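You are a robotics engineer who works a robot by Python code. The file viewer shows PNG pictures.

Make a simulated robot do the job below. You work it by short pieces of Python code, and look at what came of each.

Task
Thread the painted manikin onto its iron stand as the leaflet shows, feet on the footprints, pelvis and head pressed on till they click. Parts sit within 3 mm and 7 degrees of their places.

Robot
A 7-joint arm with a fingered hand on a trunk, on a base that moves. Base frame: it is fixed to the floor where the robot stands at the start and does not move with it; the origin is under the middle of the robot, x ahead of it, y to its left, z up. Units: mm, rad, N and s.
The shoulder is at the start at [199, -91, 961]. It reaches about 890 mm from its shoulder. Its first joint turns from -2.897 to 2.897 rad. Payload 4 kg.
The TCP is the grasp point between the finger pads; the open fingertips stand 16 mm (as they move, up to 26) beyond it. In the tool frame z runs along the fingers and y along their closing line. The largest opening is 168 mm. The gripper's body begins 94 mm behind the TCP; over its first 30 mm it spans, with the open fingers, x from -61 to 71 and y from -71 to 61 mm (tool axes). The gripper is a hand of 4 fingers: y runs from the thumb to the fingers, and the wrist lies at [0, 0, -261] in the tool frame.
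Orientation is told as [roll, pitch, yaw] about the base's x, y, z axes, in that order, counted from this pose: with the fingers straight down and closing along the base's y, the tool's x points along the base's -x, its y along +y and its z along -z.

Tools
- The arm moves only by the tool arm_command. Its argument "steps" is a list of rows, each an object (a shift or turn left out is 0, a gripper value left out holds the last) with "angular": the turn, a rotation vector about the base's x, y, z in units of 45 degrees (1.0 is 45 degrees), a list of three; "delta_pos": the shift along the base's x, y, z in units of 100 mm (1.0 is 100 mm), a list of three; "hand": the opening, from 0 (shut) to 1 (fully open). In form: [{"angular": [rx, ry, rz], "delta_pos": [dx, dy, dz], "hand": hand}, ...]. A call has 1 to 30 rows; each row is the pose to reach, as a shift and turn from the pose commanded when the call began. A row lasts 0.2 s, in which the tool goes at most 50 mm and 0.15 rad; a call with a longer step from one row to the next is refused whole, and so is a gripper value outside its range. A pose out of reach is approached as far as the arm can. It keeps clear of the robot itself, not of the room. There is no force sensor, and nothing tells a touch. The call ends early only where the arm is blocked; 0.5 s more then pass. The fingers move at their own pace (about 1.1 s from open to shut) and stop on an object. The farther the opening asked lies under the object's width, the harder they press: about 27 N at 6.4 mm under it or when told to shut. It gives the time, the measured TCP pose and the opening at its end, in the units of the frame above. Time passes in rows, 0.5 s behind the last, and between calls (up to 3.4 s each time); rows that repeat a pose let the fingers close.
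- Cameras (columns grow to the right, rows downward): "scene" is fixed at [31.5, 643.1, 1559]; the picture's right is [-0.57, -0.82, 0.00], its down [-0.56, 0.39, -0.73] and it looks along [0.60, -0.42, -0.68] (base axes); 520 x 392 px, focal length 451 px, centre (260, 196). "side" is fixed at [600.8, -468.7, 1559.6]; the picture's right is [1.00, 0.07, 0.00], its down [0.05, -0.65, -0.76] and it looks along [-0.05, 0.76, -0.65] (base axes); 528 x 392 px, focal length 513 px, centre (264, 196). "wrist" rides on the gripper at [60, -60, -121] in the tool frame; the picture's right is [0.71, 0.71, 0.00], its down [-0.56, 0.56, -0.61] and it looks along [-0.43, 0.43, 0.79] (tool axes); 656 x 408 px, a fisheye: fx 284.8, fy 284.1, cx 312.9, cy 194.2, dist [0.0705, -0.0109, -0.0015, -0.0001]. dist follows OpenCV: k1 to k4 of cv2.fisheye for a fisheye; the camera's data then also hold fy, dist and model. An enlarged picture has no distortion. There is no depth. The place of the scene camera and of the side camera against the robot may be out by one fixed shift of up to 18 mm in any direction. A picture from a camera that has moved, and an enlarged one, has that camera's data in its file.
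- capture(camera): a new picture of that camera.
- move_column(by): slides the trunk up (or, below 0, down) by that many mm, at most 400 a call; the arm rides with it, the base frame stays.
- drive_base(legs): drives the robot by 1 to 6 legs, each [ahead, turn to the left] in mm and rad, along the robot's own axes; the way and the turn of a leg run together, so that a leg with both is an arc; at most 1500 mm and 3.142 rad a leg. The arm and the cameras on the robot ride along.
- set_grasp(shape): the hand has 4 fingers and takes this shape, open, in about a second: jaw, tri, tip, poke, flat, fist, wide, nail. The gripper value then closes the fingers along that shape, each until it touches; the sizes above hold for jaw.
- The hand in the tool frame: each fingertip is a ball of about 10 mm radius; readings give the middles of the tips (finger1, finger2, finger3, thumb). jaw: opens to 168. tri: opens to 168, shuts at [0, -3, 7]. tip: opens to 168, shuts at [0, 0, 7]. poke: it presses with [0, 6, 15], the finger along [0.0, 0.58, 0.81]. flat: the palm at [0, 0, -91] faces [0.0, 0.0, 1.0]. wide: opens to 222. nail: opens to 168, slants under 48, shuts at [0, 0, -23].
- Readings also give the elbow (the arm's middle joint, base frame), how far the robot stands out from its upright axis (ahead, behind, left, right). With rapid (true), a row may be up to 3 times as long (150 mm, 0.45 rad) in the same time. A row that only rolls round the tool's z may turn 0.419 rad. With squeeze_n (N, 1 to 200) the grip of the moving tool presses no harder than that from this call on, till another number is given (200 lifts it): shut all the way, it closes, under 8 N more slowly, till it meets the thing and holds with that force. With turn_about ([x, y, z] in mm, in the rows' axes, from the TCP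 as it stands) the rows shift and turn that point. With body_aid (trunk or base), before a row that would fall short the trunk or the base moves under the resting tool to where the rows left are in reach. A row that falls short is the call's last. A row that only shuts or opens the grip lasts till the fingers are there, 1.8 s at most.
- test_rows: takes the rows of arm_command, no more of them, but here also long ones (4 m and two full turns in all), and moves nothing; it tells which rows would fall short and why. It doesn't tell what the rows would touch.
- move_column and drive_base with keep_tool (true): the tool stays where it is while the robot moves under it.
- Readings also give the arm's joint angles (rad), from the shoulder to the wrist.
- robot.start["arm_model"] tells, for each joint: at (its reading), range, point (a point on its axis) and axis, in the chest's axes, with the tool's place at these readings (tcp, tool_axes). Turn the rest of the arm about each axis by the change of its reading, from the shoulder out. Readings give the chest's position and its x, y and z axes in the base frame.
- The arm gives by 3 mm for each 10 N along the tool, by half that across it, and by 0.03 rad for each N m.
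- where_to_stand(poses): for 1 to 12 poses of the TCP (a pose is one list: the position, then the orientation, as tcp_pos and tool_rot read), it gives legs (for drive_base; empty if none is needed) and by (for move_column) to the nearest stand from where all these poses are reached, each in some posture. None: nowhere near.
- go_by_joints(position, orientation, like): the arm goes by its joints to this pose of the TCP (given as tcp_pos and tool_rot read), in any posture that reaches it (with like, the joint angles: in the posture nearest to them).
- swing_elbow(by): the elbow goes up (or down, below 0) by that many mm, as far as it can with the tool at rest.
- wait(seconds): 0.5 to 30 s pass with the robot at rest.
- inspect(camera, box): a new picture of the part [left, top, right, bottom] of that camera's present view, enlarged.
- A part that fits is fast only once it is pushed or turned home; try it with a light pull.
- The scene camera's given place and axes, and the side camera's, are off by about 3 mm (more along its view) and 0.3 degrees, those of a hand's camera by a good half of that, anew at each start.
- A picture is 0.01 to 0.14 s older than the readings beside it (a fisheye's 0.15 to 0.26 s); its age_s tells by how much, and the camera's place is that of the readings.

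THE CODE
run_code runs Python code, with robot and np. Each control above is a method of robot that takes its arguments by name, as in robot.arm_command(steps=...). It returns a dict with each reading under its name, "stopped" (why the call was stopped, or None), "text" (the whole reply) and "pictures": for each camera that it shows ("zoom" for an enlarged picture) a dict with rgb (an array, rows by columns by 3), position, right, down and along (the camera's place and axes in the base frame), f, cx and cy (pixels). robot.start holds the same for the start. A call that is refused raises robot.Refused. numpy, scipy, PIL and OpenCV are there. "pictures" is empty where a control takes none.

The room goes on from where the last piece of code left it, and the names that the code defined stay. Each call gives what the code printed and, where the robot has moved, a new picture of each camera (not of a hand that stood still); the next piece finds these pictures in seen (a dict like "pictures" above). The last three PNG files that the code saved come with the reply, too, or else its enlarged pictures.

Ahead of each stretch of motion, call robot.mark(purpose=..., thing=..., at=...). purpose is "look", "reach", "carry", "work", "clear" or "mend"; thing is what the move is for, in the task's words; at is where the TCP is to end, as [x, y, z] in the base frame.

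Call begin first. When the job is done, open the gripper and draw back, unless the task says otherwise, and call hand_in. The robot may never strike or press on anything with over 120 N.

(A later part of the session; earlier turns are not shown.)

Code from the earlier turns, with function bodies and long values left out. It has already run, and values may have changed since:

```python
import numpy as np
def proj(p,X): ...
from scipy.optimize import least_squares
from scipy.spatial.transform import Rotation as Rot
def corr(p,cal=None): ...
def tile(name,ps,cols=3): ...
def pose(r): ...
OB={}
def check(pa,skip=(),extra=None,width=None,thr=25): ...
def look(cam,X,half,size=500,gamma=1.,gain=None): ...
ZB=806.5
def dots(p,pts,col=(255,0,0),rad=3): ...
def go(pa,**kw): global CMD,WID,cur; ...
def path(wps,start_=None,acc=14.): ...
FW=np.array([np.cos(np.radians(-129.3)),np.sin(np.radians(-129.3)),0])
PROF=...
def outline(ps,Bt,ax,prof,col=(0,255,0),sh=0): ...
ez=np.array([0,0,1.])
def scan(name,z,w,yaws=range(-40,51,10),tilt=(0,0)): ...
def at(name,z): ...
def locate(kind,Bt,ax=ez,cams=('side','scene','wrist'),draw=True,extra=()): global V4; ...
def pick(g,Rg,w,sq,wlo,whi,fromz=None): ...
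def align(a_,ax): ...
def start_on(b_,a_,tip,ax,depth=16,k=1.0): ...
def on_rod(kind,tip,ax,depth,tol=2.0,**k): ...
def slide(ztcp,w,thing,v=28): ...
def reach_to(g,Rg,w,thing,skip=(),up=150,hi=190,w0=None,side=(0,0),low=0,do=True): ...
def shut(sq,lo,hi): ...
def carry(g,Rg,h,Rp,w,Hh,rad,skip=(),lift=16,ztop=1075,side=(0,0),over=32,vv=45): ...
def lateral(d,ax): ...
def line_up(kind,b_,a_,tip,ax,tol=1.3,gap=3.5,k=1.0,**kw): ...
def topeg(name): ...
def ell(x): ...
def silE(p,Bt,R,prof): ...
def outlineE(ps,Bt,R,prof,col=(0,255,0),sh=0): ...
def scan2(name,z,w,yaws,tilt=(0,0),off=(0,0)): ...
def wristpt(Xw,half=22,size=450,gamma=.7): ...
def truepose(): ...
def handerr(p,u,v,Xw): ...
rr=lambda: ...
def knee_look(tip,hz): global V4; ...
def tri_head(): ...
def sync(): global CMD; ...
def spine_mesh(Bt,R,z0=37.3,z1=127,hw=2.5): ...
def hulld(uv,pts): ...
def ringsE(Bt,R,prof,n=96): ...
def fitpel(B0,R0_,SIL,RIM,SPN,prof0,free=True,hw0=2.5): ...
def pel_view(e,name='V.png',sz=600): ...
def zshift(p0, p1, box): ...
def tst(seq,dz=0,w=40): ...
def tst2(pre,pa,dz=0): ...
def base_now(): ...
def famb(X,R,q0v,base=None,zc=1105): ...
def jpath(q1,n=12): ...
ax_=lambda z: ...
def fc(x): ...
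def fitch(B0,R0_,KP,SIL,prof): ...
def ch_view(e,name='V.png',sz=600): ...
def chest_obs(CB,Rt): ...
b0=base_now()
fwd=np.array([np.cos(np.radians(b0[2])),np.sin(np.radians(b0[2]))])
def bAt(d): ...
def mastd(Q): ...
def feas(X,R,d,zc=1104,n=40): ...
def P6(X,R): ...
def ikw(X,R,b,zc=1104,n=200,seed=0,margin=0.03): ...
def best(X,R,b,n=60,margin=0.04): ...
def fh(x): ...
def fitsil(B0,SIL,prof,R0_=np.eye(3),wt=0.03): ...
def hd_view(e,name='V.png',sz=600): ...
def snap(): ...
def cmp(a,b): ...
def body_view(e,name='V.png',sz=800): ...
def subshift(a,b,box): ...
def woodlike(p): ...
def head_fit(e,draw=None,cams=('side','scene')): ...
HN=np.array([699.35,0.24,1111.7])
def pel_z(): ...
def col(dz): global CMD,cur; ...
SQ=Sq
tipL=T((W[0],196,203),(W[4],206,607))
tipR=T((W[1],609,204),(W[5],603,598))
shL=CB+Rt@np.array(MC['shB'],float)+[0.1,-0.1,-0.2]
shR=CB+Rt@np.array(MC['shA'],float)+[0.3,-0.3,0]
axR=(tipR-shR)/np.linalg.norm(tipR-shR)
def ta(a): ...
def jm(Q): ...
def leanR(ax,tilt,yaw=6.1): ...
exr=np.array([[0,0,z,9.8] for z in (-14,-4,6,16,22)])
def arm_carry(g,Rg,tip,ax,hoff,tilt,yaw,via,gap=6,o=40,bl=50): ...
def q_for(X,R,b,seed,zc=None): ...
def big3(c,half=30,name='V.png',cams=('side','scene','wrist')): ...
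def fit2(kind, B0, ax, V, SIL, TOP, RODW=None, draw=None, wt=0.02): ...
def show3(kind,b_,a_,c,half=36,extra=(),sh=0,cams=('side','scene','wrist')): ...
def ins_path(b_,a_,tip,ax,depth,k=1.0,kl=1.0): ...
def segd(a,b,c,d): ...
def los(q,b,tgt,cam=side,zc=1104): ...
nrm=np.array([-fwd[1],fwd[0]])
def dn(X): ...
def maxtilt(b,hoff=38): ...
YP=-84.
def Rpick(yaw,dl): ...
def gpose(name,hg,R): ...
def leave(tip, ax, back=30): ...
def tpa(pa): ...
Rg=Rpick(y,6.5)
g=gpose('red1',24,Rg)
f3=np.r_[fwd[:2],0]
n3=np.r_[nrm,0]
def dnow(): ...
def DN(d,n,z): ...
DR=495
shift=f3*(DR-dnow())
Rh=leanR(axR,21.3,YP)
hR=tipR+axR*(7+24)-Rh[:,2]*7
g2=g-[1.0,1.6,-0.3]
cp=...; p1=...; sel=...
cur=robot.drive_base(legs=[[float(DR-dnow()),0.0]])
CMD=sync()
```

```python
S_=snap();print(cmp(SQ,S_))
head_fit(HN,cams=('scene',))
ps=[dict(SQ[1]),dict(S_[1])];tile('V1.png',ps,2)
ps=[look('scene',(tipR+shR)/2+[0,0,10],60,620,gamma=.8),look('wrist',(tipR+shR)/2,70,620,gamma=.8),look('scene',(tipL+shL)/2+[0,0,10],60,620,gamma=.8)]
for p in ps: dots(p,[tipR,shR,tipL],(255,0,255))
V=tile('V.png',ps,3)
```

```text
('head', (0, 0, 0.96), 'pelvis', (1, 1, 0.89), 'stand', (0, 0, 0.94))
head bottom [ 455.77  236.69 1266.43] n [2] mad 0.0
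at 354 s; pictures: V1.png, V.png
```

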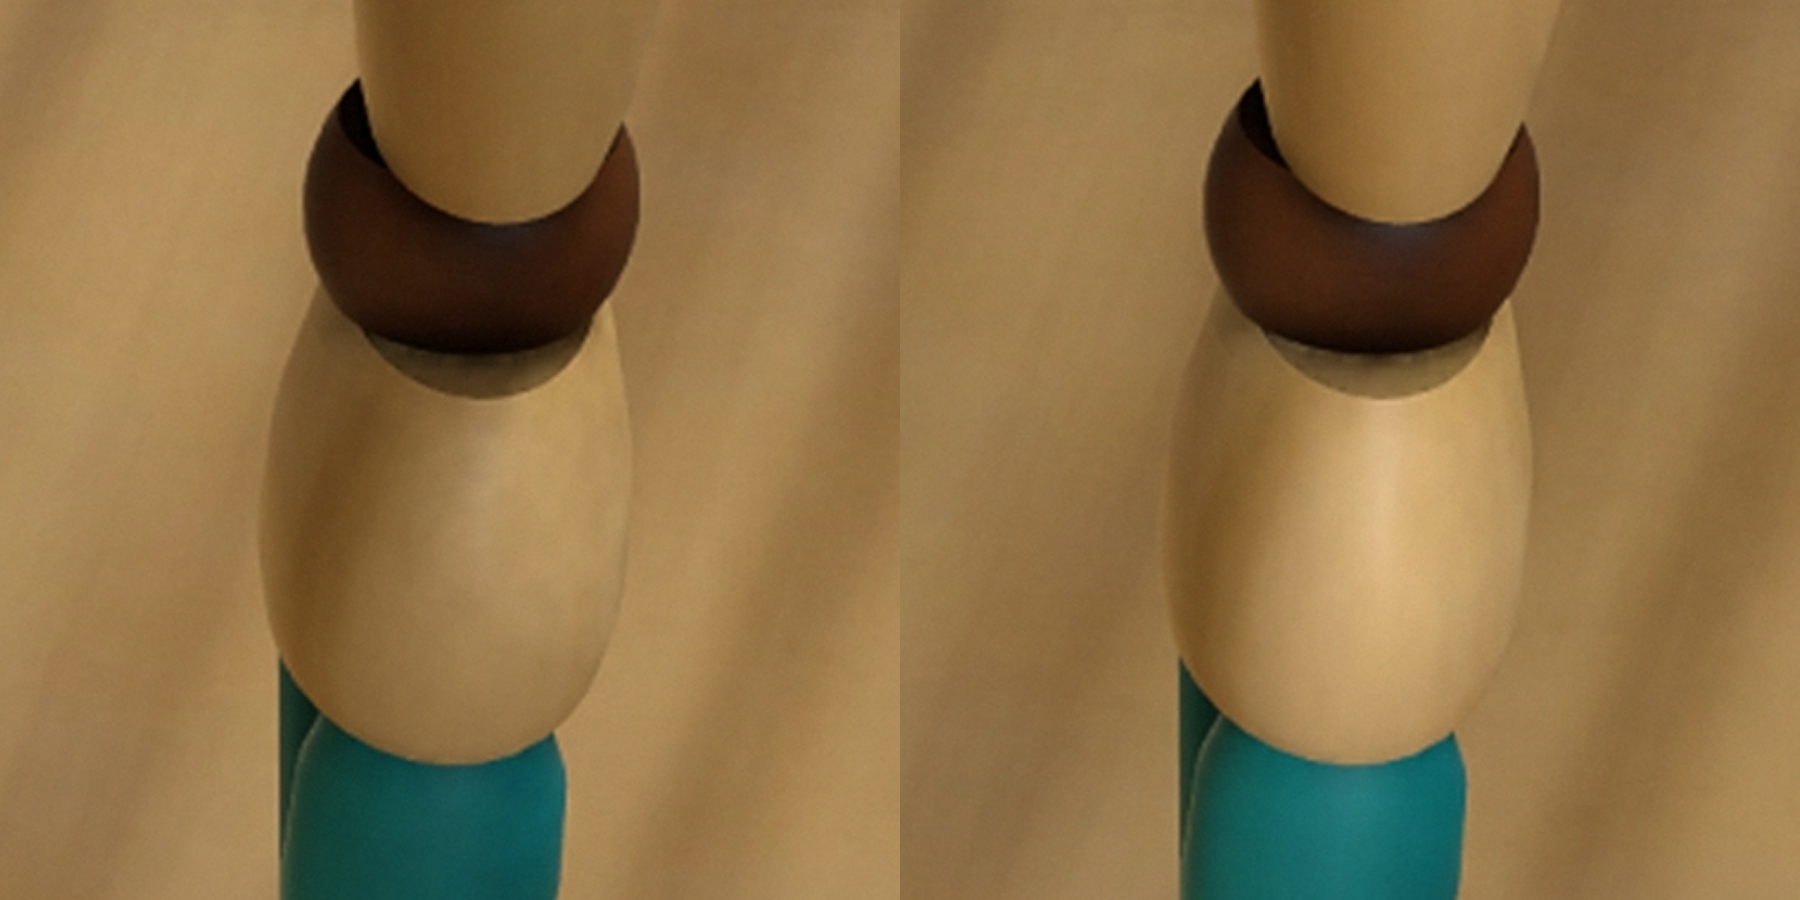

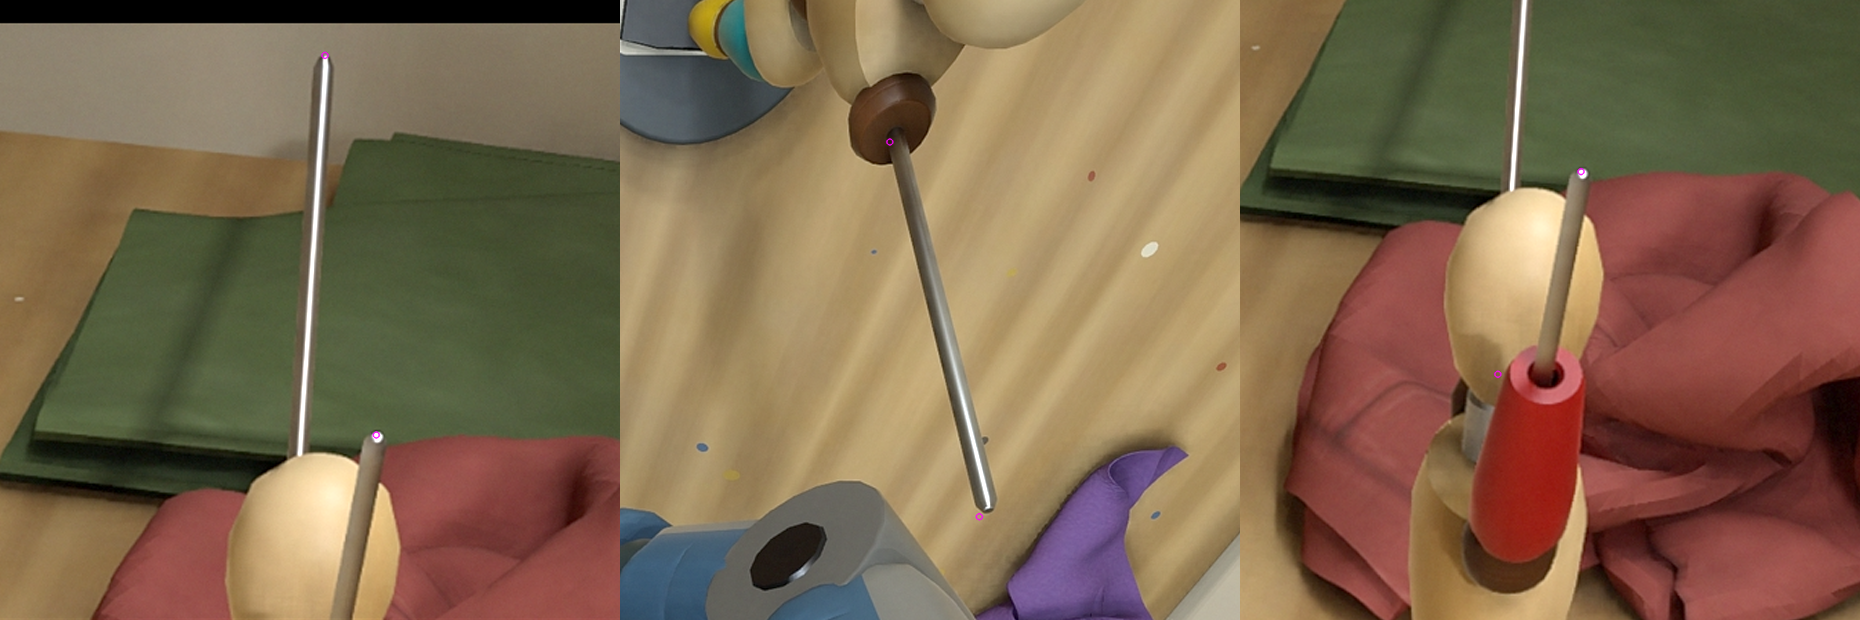

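```python
def wsh(p,pts,uv,w=0.1):
    q=corr(p);sc=[p['f']/np.linalg.norm(np.array(x)-q['position']) for x in pts]
    s=least_squares(lambda x:np.r_[((proj(q,np.array(pts)-x)-uv)/np.array(sc)[:,None]).ravel(),x*w],np.zeros(3));return s.x,s.fun.round(2)
print(wsh(V[1],[tipR,shR],np.array([(990,509),(896,133)])))
X,R=pose(cur);axc=ez
V=big3(X-[0,0,5],36,cams=('side','wrist'))
```

```text
(array([ 0.98, -1.92, -0.62]), array([-0.29,  0.06,  0.26, -0.05,  0.1 , -0.19, -0.06]))
at 354 s; pictures: V.png
```

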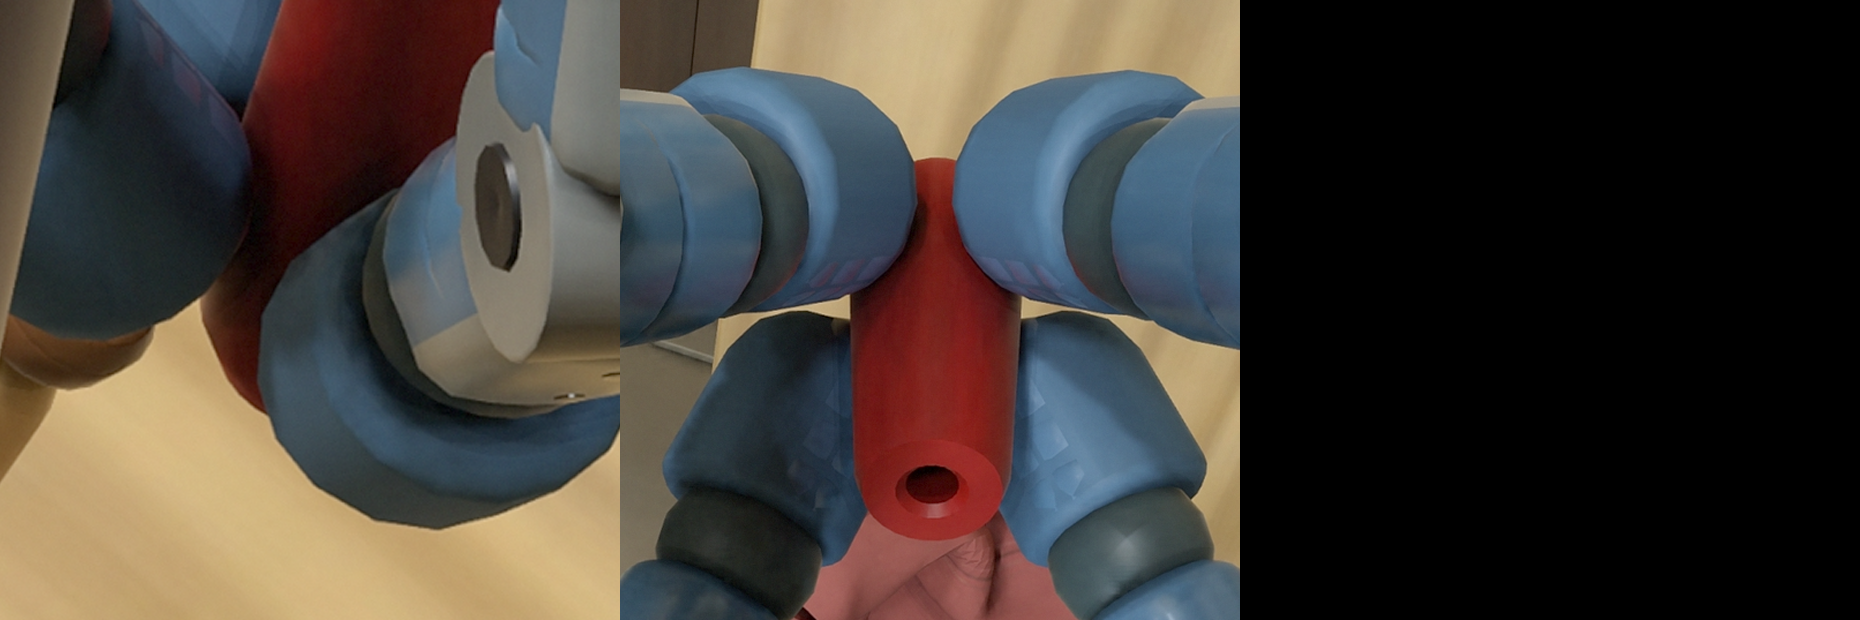

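```python
def intool(kind,p,pts,top,h0=24):
    # wrist view only; the axis runs through the ring of fingertips
    X,R=pose(cur);ft=np.array(cur['fingertips']);c=np.array([(ft[0,0]+ft[2,0])/2,(ft[1,1]+ft[3,1])/2,ft[:,2].mean()])
    pr=[(h_,r_,r_) for h_,r_ in PROF[kind]];Hh=pr[-1][0];q=corr(p);sc=p['f']/150
    def un(x):
        a=np.array([x[3],x[4],-1.]);a/=np.linalg.norm(a);return c+[x[0],x[1],0]-a*x[2],a
    def f(x):
        b,a=un(x);B=X+R@b;A=R@a
        return np.r_[hulld(proj(q,ringsE(B,align(ez,A),pr)),pts)/sc,(proj(q,B+A*Hh)[0]-top)/sc*1.5,x[:2]*.6,(x[2]-h0)*.1]
    s=least_squares(f,[0,0,h0,0,0]);b,a=un(s.x);print('in tool',b,a,'tilt',np.degrees(np.arccos(-a[2])).round(1),'res',s.fun.round(1));return b,a
bT,aT=intool('red',V[1],[(850,300),(855,470),(1021,300),(1012,470),(935,158),(935,540)],(932,490))
shw=np.array([1.0,-1.9,-0.6])
for tl in (21.3,22,22.5,23,24):
    Rh=leanR(axR,tl,YP);hR=tipR+axR*7-Rh@bT
    p2=path([(hR+FW*45+[0,0,7],leanR(axR,tl*.62,YP),0,20,30),(hR+[0,0,3],Rh,0,3,14),(hR,Rh,0,0,7)],acc=10)
    print(tl,ta(Rh@aT),len(p2),tpa(p2))
```

```text
in tool [ 1.23 -0.05 28.16] [-0.04  0.02 -1.  ] tilt 2.6 res [ 0.5  0.4  0.7  0.5  0.2  0.2  0.1  0.3  0.6  0.1 -0.3]
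21.3 (np.float64(23.805467169109683), np.float64(-40.9290705164183)) 10 every row is in reach
22 (np.float64(24.505100752627122), np.float64(-40.87856921313566)) 10 every row is in reach
22.5 (np.float64(25.00485082963422), np.float64(-40.84428709042804)) 10 every row is in reach
23 (np.float64(25.504610085116752), np.float64(-40.811397756875174)) 10 every row is in reach
24 (np.float64(26.504154047194316), np.float64(-40.749483397052366)) 10 every row is in reach
at 354 s; pictures: scene, wrist, side
```

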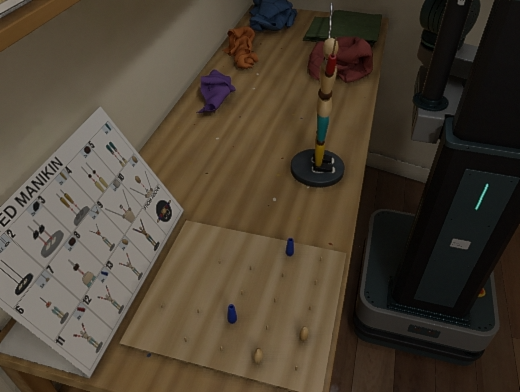

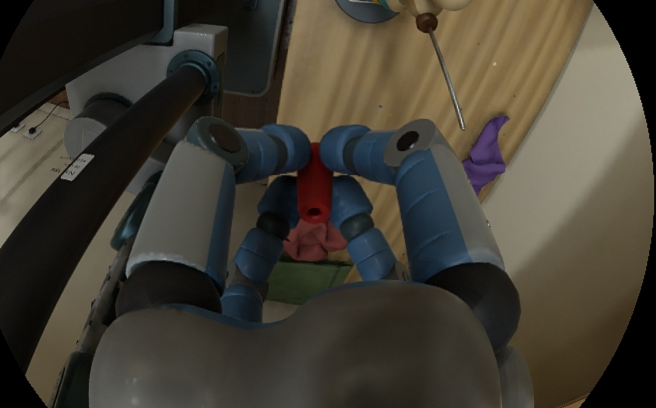

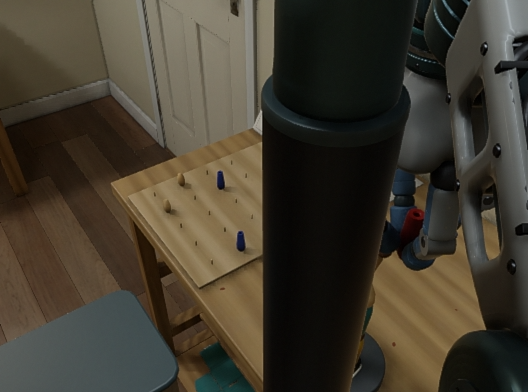

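```python
tl=22.5;Rh=leanR(axR,tl,YP);hR=tipR+axR*8-Rh@bT-shw*0.6
p2=path([(hR+FW*45+[0,0,7],leanR(axR,tl*.62,YP),0,20,30),(hR+[0,0,3],Rh,0,3,14),(hR,Rh,0,0,7)],acc=10)
if check(p2,extra=exr,width=18):
    robot.mark(purpose='carry',thing='red upper arm',at=list(map(float,hR)))
    go(p2);axc=axR
    V=big3(tipR+axR*26,36)
```

```text
10 rows; clearances {'arms': (np.float64(2.6), 9)}
every row is in reach
t 356.2 tcp [ 778.3  -61.4 1231.3] err [1.06 1.83 0.99] [0.09 0.08 0.29] w 17.7 [[16.7, 0.0, 7.3], [0.0, 17.8, 6.3], [-17.9, 0.3, 6.1], [0.0, -17.3, 5.9]] q [-1.086, -1.197, 0.438, 0.665, 0.935, 2.004, 0.433] zc 1102.4
at 356 s; pictures: scene, wrist, side, V.png
```

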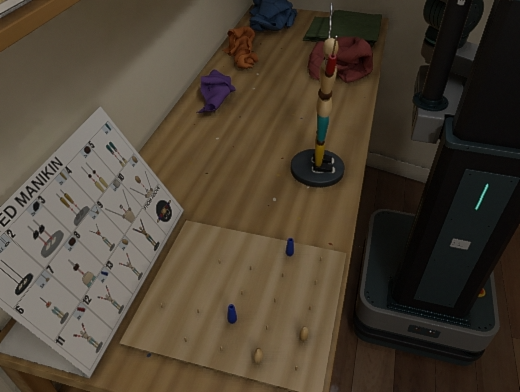

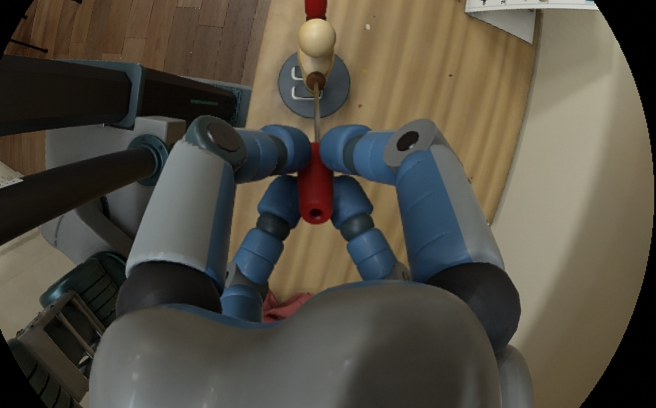

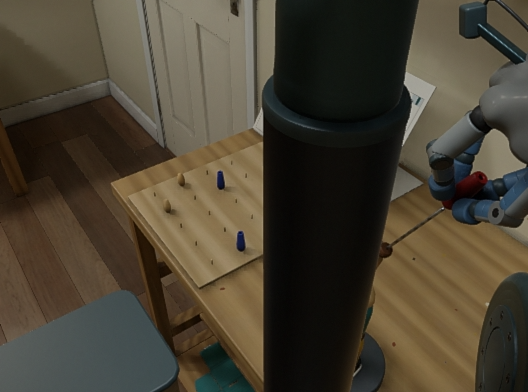

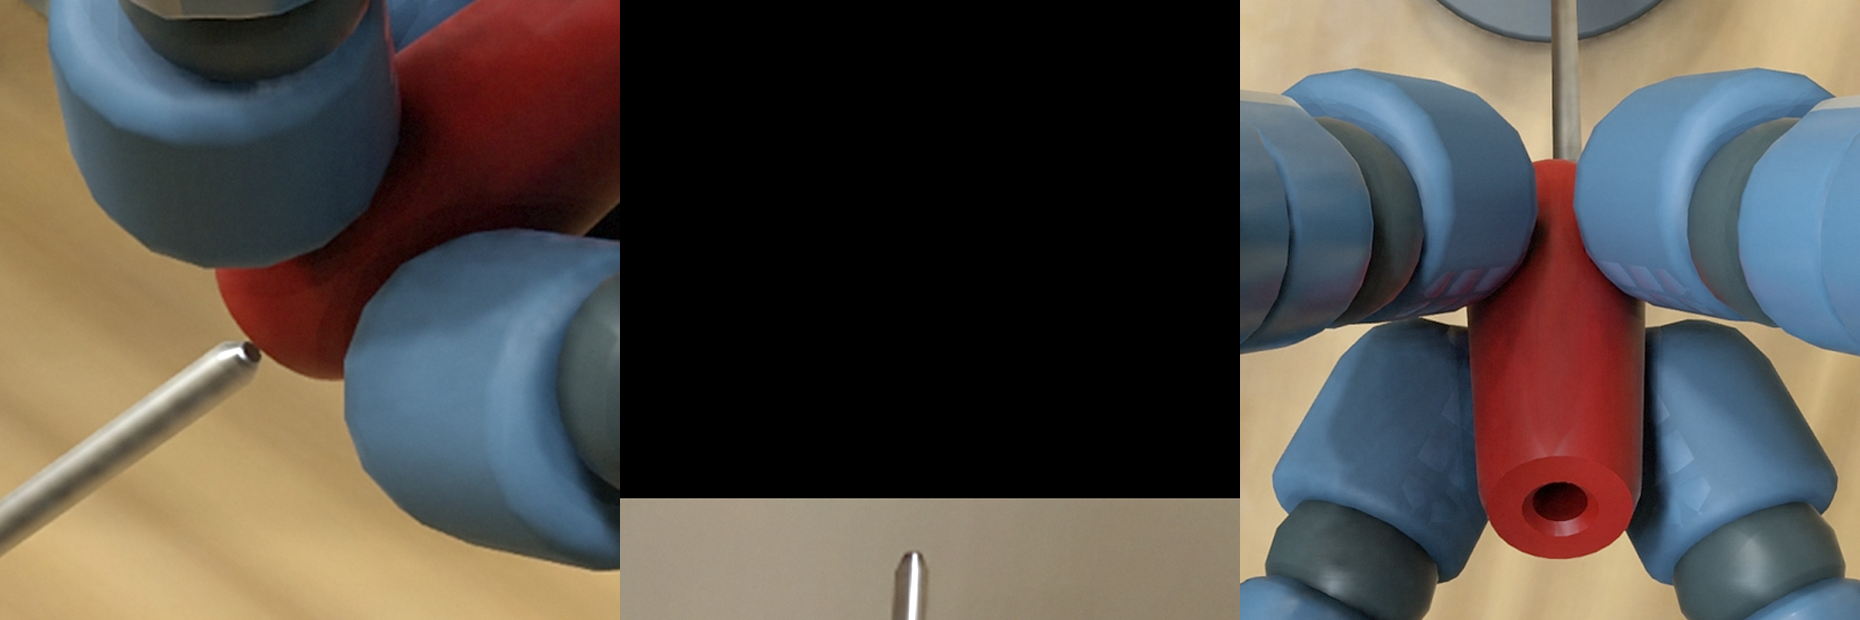

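```python
b_,a_=fit2('red',tipR+axR*8,axR,V,
 {0:[(217,275),(222,305),(240,338),(270,361),(300,374),(335,379),(400,52),(468,3),(590,230),(618,203)],2:[(1467,310),(1479,490),(1645,305),(1642,490),(1555,159),(1560,559)]},
 {2:(1560,507)},RODW=(tipR,axR,[(1566,150),(1565,10)]))
print(lateral(b_-tipR,axR),(b_-tipR)@axR,np.degrees(np.cross(a_,axR)))
print(proj(corr(V[0]),[tipR,tipR-axR*20]),proj(corr(V[1]),[tipR]))
ps=[look('side',b_+a_*18,38,900,gamma=.75),look('wrist',b_+a_*18,50,900,gamma=.75)]
outline(ps[:1],b_,a_,PROF['red']);dots(ps[0],[b_,b_+a_*53],(0,255,0));dots(ps[0],[tipR+axR*s for s in (-15,0,(b_-tipR)@axR)],(255,0,255));V5=tile('V.png',ps,2)
```

```text
bottom [ 767.45  -57.51 1205.6 ] axis (np.float64(24.7887288088596), np.float64(-37.58479811155831)) wshift [-0.52 -2.57 -2.6 ] rms 0.39 [ 0.1  0.2  0.3 -0.  -0.2  0.   0.6  0.6  0.8  0.7  0.4  0.3  0.6  0.5 -0.1  0.   0.2  0.2 -0.2  0.1]
[-2.18 -0.88  0.61] 8.802626777634906 [ 2.38  2.08 -0.29]
[[248.08 353.54]
 [ 99.69 457.87]] [[913.99 551.06]]
at 356 s; pictures: V.png
```

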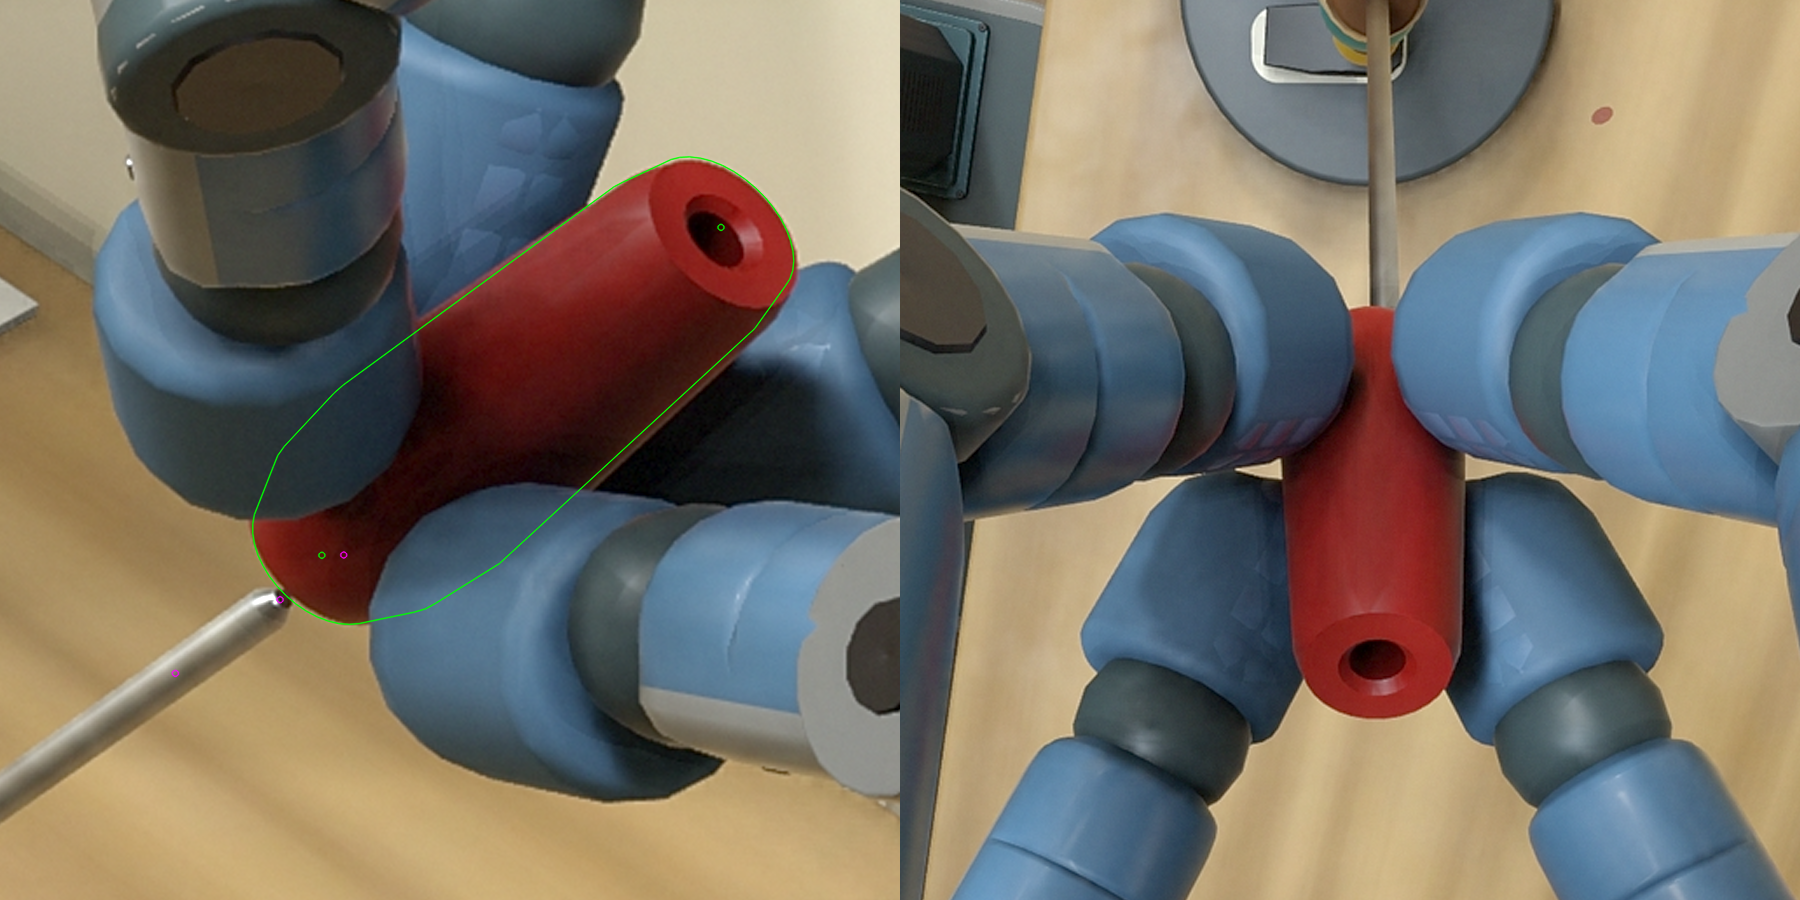

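```python
def step_to(b_,a_,e,ax,k):
    D=Rot.from_rotvec(Rot.from_matrix(align(a_,ax)).as_rotvec()*k).as_matrix();return e+D@(CMD[0]-b_),D@CMD[1],D@a_
e=tipR+axR*2.5+lateral(b_-tipR,axR)*.15
X1,R1,a1=step_to(b_,a_,e,axR,.3)
pa=path([(X1,R1,0,0,5)],acc=6);print(len(pa),tpa(pa))
go(pa)
ps=[look('side',e+a1*18,38,900,gamma=.75),look('wrist',e+a1*18,50,900,gamma=.75)]
outline(ps[:1],tipR+axR*2.5,a1,PROF['red']);dots(ps[0],[tipR+axR*2.5+a1*53],(0,255,0));dots(ps[0],[tipR+axR*s for s in (-15,0,2.5)],(255,0,255));V5=tile('V.png',ps,2)
```

```text
2 every row is in reach
t 357.0 tcp [ 777.2  -60.3 1223.9] err [ 0.14  0.65 -0.15] [-0.25 -0.08 -0.19] w 17.7 [[16.7, 0.0, 7.3], [0.0, 17.8, 6.3], [-17.9, 0.3, 6.1], [0.0, -17.3, 5.9]] q [-1.058, -1.236, 0.456, 0.667, 0.993, 1.99, 0.391] zc 1102.4
at 357 s; pictures: scene, wrist, side, V.png
```

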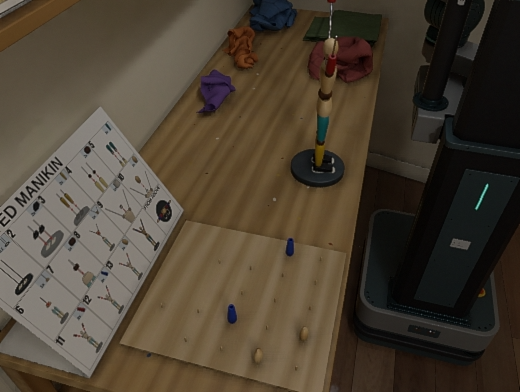

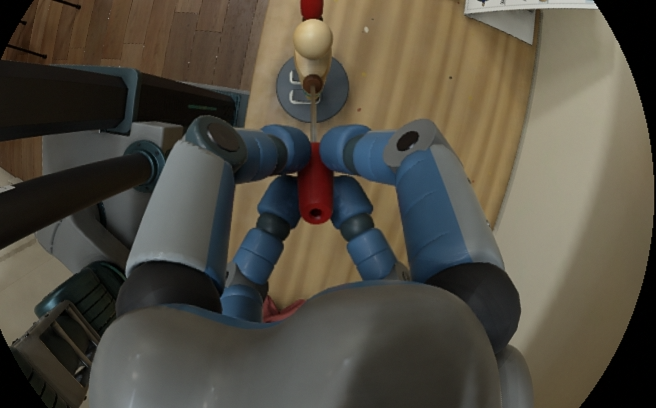

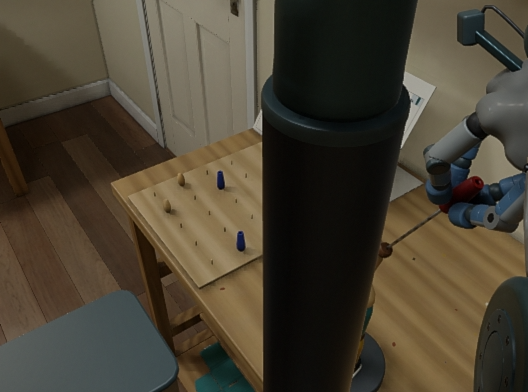

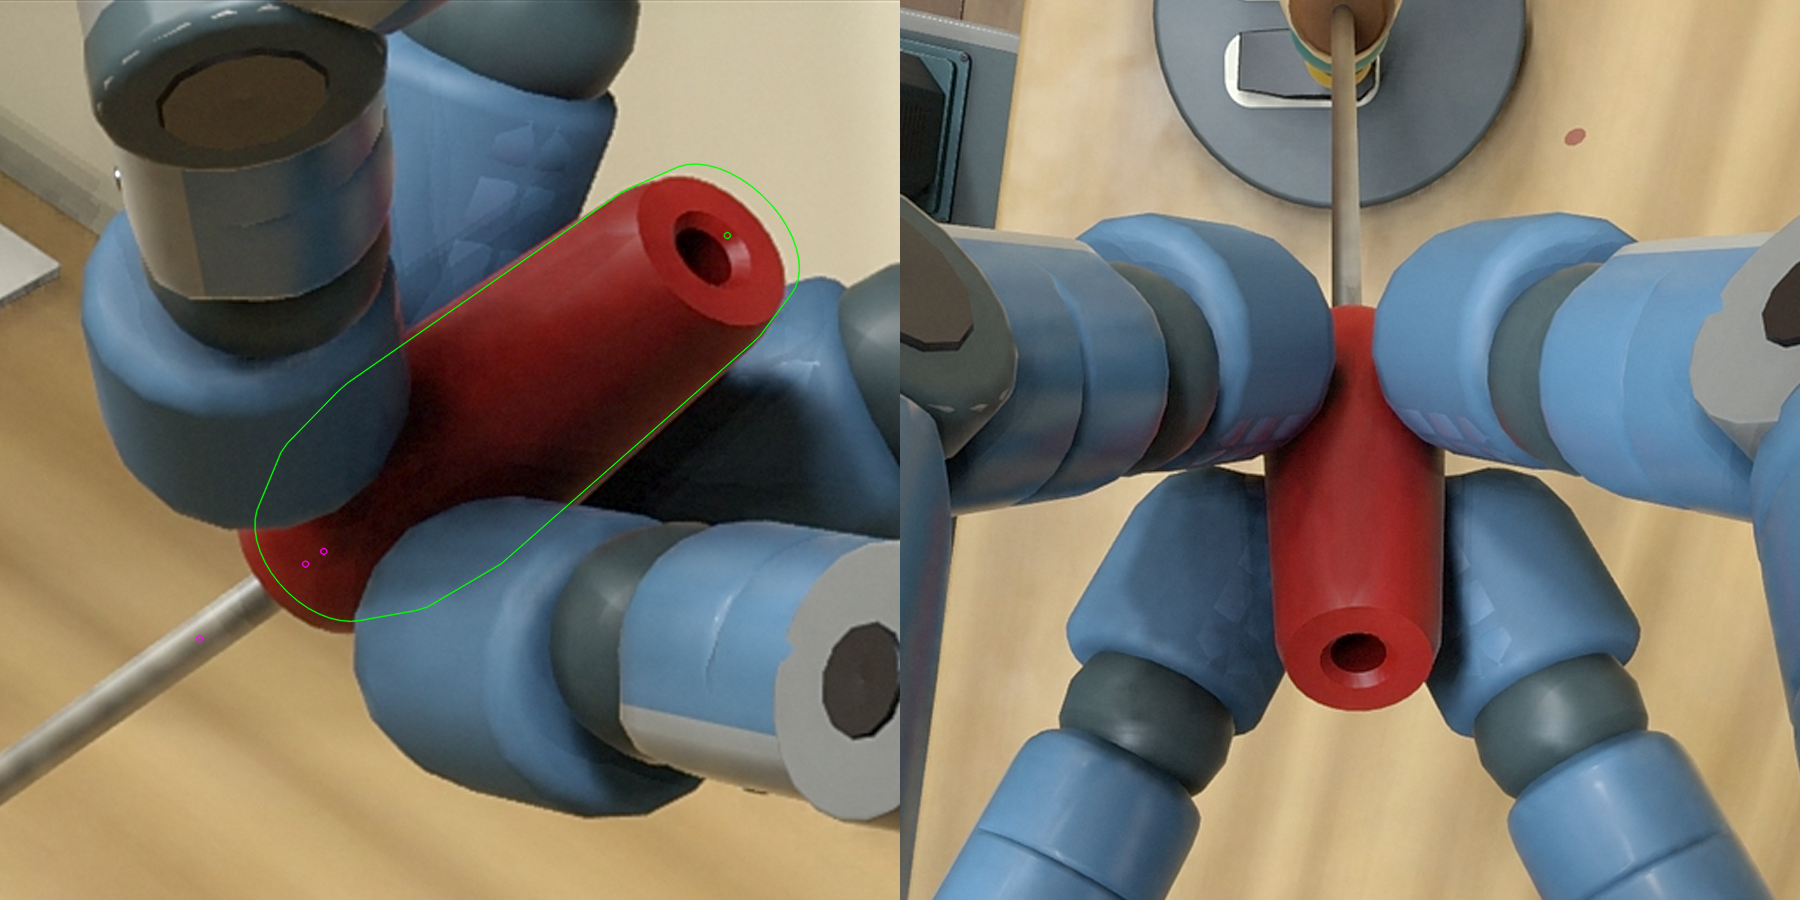

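```python
bN=tipR+axR*0.7-FW*0.8
e1=tipR-axR*4-FW*.15;e2=tipR-axR*21-FW*.15
Xa,Ra,_=step_to(bN,a1,e1,axR,.25);Xb,Rb,a2=step_to(bN,a1,e2,axR,.8)
pa=path([(Xa,Ra,0,0,4),(Xb,Rb,0,0,7)],acc=6);print(len(pa),tpa(pa),q_for(Xb,Rb,base_now(),cur['joint angles']))
if tpa(pa).startswith('every'):
    robot.mark(purpose='carry',thing='red upper arm',at=list(map(float,Xb)))
    go(pa);print(pel_z())
    ps=[look('side',e2+a2*18,45,900,gamma=.75),look('wrist',e2+a2*18,50,900,gamma=.75)]
    outline(ps[:1],e2,a2,PROF['red']);dots(ps[0],[e2+a2*53],(0,255,0));dots(ps[0],[tipR+axR*s for s in (-50,-35,0)],(255,0,255));V5=tile('V.png',ps,2)
```

```text
5 every row is in reach (array([-1.07, -1.26,  0.46,  0.73,  1.26,  1.96,  0.15]), np.float64(1.3750224472107882e-07))
t 358.5 tcp [ 770.2  -54.8 1203.2] err [ 0.93  0.89 -1.29] [-0.16 -0.12 -0.05] w 16.6 [[16.7, 0.0, 7.3], [0.1, 16.9, 7.0], [-18.2, 0.1, 6.5], [0.0, -17.3, 5.9]] q [-0.984, -1.342, 0.525, 0.634, 1.157, 1.97, 0.255] zc 1102.4
(0.06, -0.1)
at 358 s; pictures: scene, wrist, side, V.png
```

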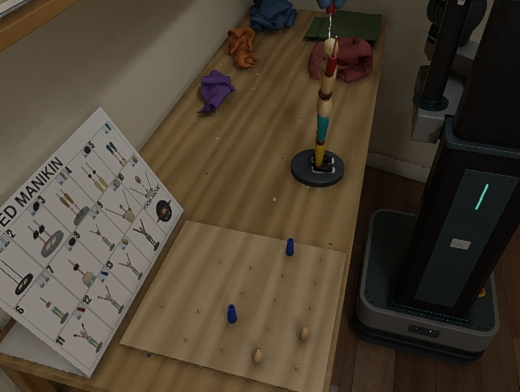

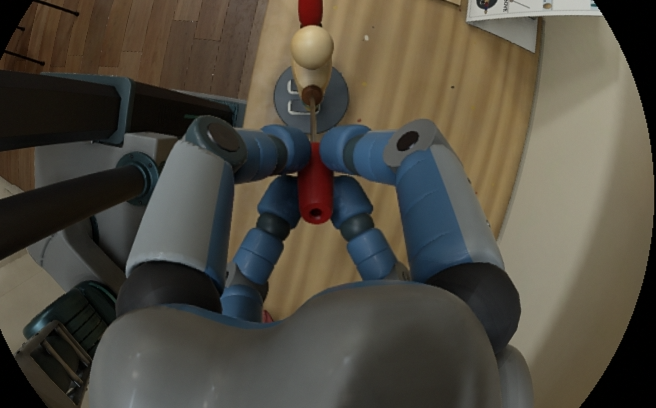

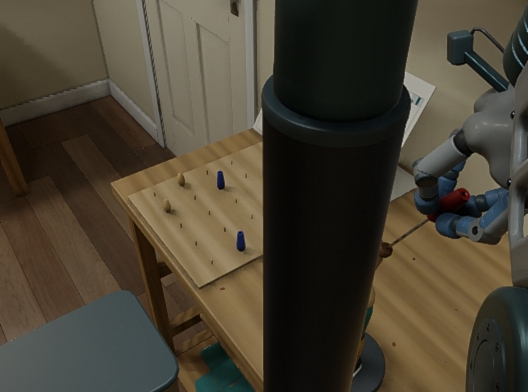

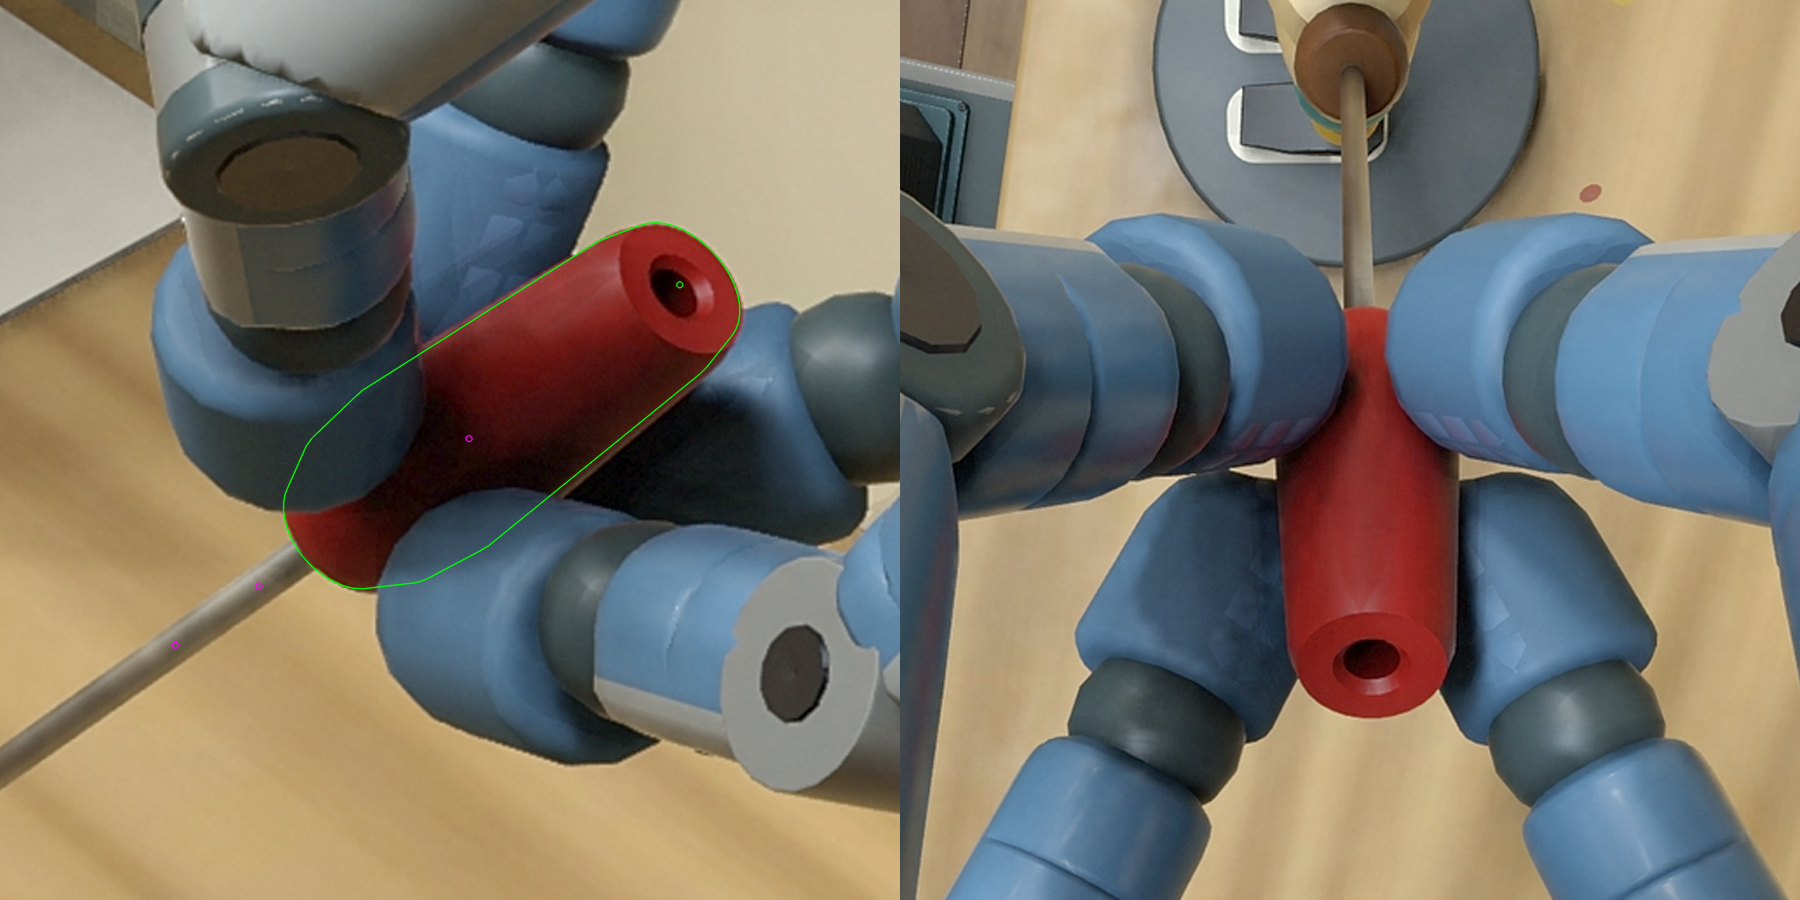

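```python
INS_R=(CMD[0].copy(),CMD[1].copy())
robot.mark(purpose='clear',thing='red upper arm',at=list(map(float,CMD[0])))
go([(CMD[0],CMD[1],34)])
print(pel_z());OB['redR']=[(shR,shR+axR*53,9.8)]
ps=[look(k,shR+axR*50,75,620,gamma=.8) for k in ('side','scene','wrist')];V=tile('V.png',ps,3)
for d in (250,300,350,400,450,497):
    for y in (-84,-45):
        R_=Rpick(y,5);g=gpose('blue2',21,R_);print(d,y,best(g,R_,bAt(d),n=30))
```

```text
t 359.6 tcp [ 770.2  -54.8 1203.4] err [ 0.93  0.89 -1.09] [-0.16 -0.12 -0.05] w 33.7 [[26.6, -0.3, 5.9], [0.2, 27.3, 6.8], [-26.5, 0.1, 6.9], [0.5, -26.3, 6.4]] q [-0.984, -1.34, 0.525, 0.634, 1.157, 1.97, 0.255] zc 1102.4
(0.06, -0.1)
250 -84 (np.float64(147.7177420938418), array([2.82, 1.3 , 1.53, 0.12, 1.02, 1.48, 0.14]))
250 -45 (np.float64(146.94597904271077), array([ 2.65,  1.5 ,  1.55,  0.07,  0.77,  1.45, -0.32]))
300 -84 (np.float64(151.94394926534613), array([2.82, 1.28, 1.43, 0.31, 0.54, 1.41, 0.66]))
300 -45 (np.float64(157.24649923423976), array([ 2.82,  1.25,  1.55,  0.07,  0.83,  1.46, -0.29]))
350 -84 (np.float64(91.06118808329447), array([-2.75,  0.39,  0.93,  1.26,  0.13,  0.99,  1.25]))
350 -45 (np.float64(101.36528851969771), array([-2.82,  0.48,  0.89,  1.33,  0.14,  0.9 ,  0.55]))
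400 -84 (np.float64(89.09042818862699), array([-2.71,  0.27,  1.09,  0.96,  0.17,  1.14,  1.29]))
400 -45 (np.float64(104.27848603513208), array([-2.81,  0.39,  1.04,  1.05,  0.17,  1.04,  0.59]))
450 -84 (np.float64(-3.5387033278561013), array([-2.52, -0.05,  1.38,  0.4 ,  0.34,  1.4 ,  1.24]))
450 -45 (np.float64(94.64193944194184), array([-2.72,  0.17,  1.45,  0.26,  0.56,  1.41,  0.32]))
497 -84 (np.float64(-30.32396833434454), array([-2.57,  0.  ,  1.28,  0.58,  0.06,  1.25,  1.51]))
497 -45 (np.float64(-23.888988727310558), array([-2.74,  0.18,  1.55,  0.07,  0.37,  1.45,  0.51]))
at 360 s; pictures: scene, wrist, side, V.png
```

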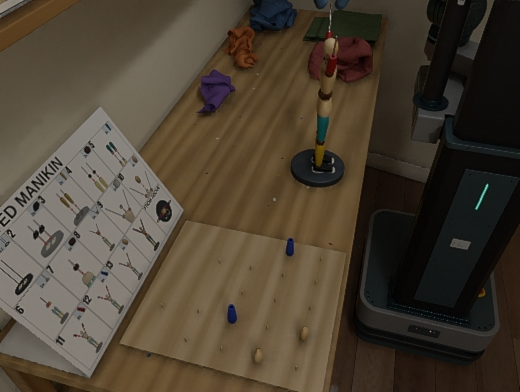

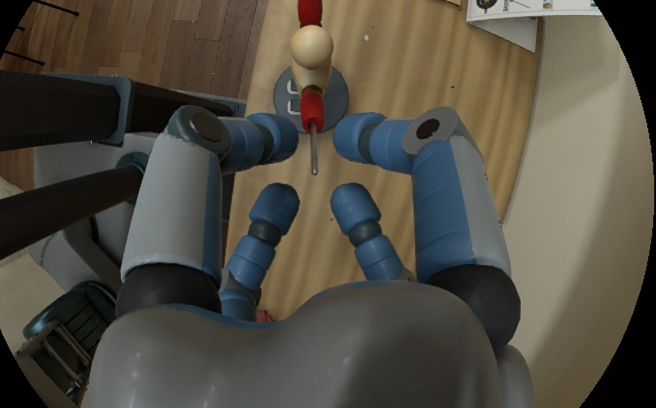

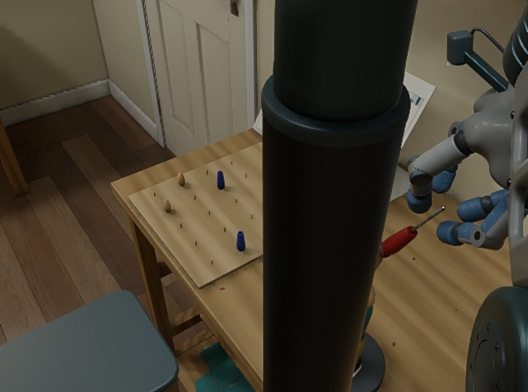

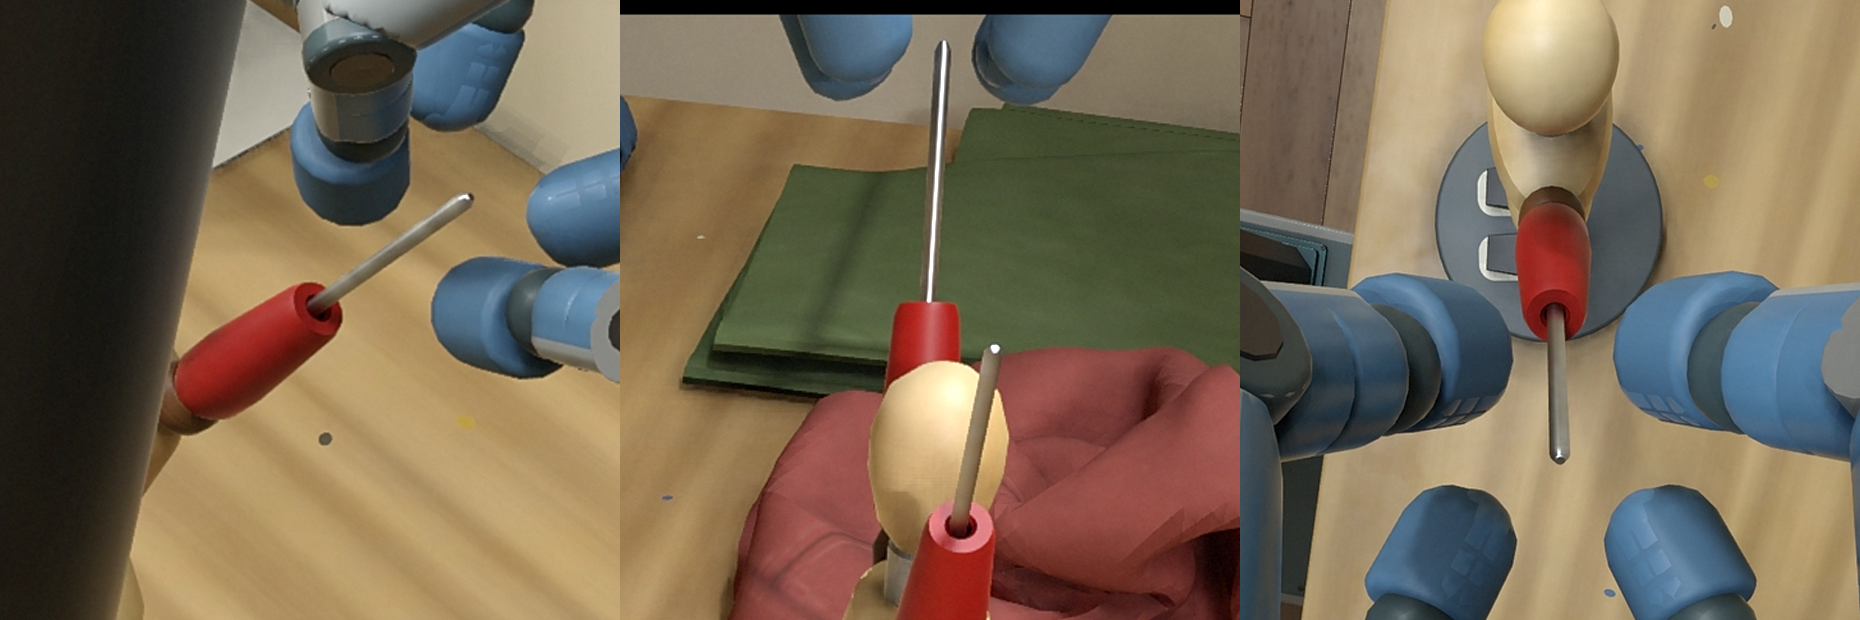

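```python
X1=leave(tipR,axR,30)
cpR=DN(dnow()-140,335,1236);Rcp=leanR(axR,0,YP)
pL=path([(X1,leanR(axR,23.5,YP),32,5,12),(X1+FW*40+[0,0,7],leanR(axR,15,YP),32,20,28),(cpR,Rcp,32,0,35)],acc=10)
check(pL)
scan2('blue2',ZB+28,32,[-110,-96,-84,-70,-60],tilt=(6.5,141))
Rg=Rpick(-84,6.5);g=gpose('blue2',21,Rg)
for d in (100,140,180,220):
    sh_=f3*(dnow()-d)
    p2=path([(g+sh_+[0,0,75],Rg,32,40,45),(g+sh_,Rg,32,0,16)],start_=(cpR,Rcp,32),acc=11)
    q,E=q_for(g,Rg,bAt(d),[-1.3,-1.3,.6,1.4,0,1,1.5]);_,p=los(q,bAt(d),tipR)
    print(d,len(pL),len(p2),tpa(pL+p2),q.round(2),mastd(q[None]).round(),min(segd(p[i],p[i+1],shL,tipL) for i in range(6)).round())
```

```text
11 rows; clearances {'arms': (np.float64(14.5), 0)}
every row is in reach
-110 [('peg1', 26), ('peg4', 32), ('p_waist', 32)]
-96 [('p_waist', 27), ('peg1', 33), ('peg4', 37)]
-84 [('p_waist', 24), ('peg1', 27), ('peg4', 32)]
-70 [('peg1', 21), ('p_waist', 23), ('peg4', 26)]
-60 [('peg1', 19), ('peg4', 24), ('p_waist', 25)]
100 11 15 every row is in reach [-1.08 -1.4   0.71  1.68  0.13  0.82  1.39] [112.] 162.0
140 11 15 every row is in reach [-1.18 -1.35  0.76  1.59  0.13  0.87  1.43] [101.] 150.0
180 11 15 every row is in reach [-1.28 -1.29  0.81  1.49  0.13  0.92  1.47] [90.] 139.0
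220 11 16 every row is in reach [-1.38 -1.22  0.87  1.38  0.14  0.97  1.49] [80.] 129.0
at 360 s; pictures: scene, wrist, side
```

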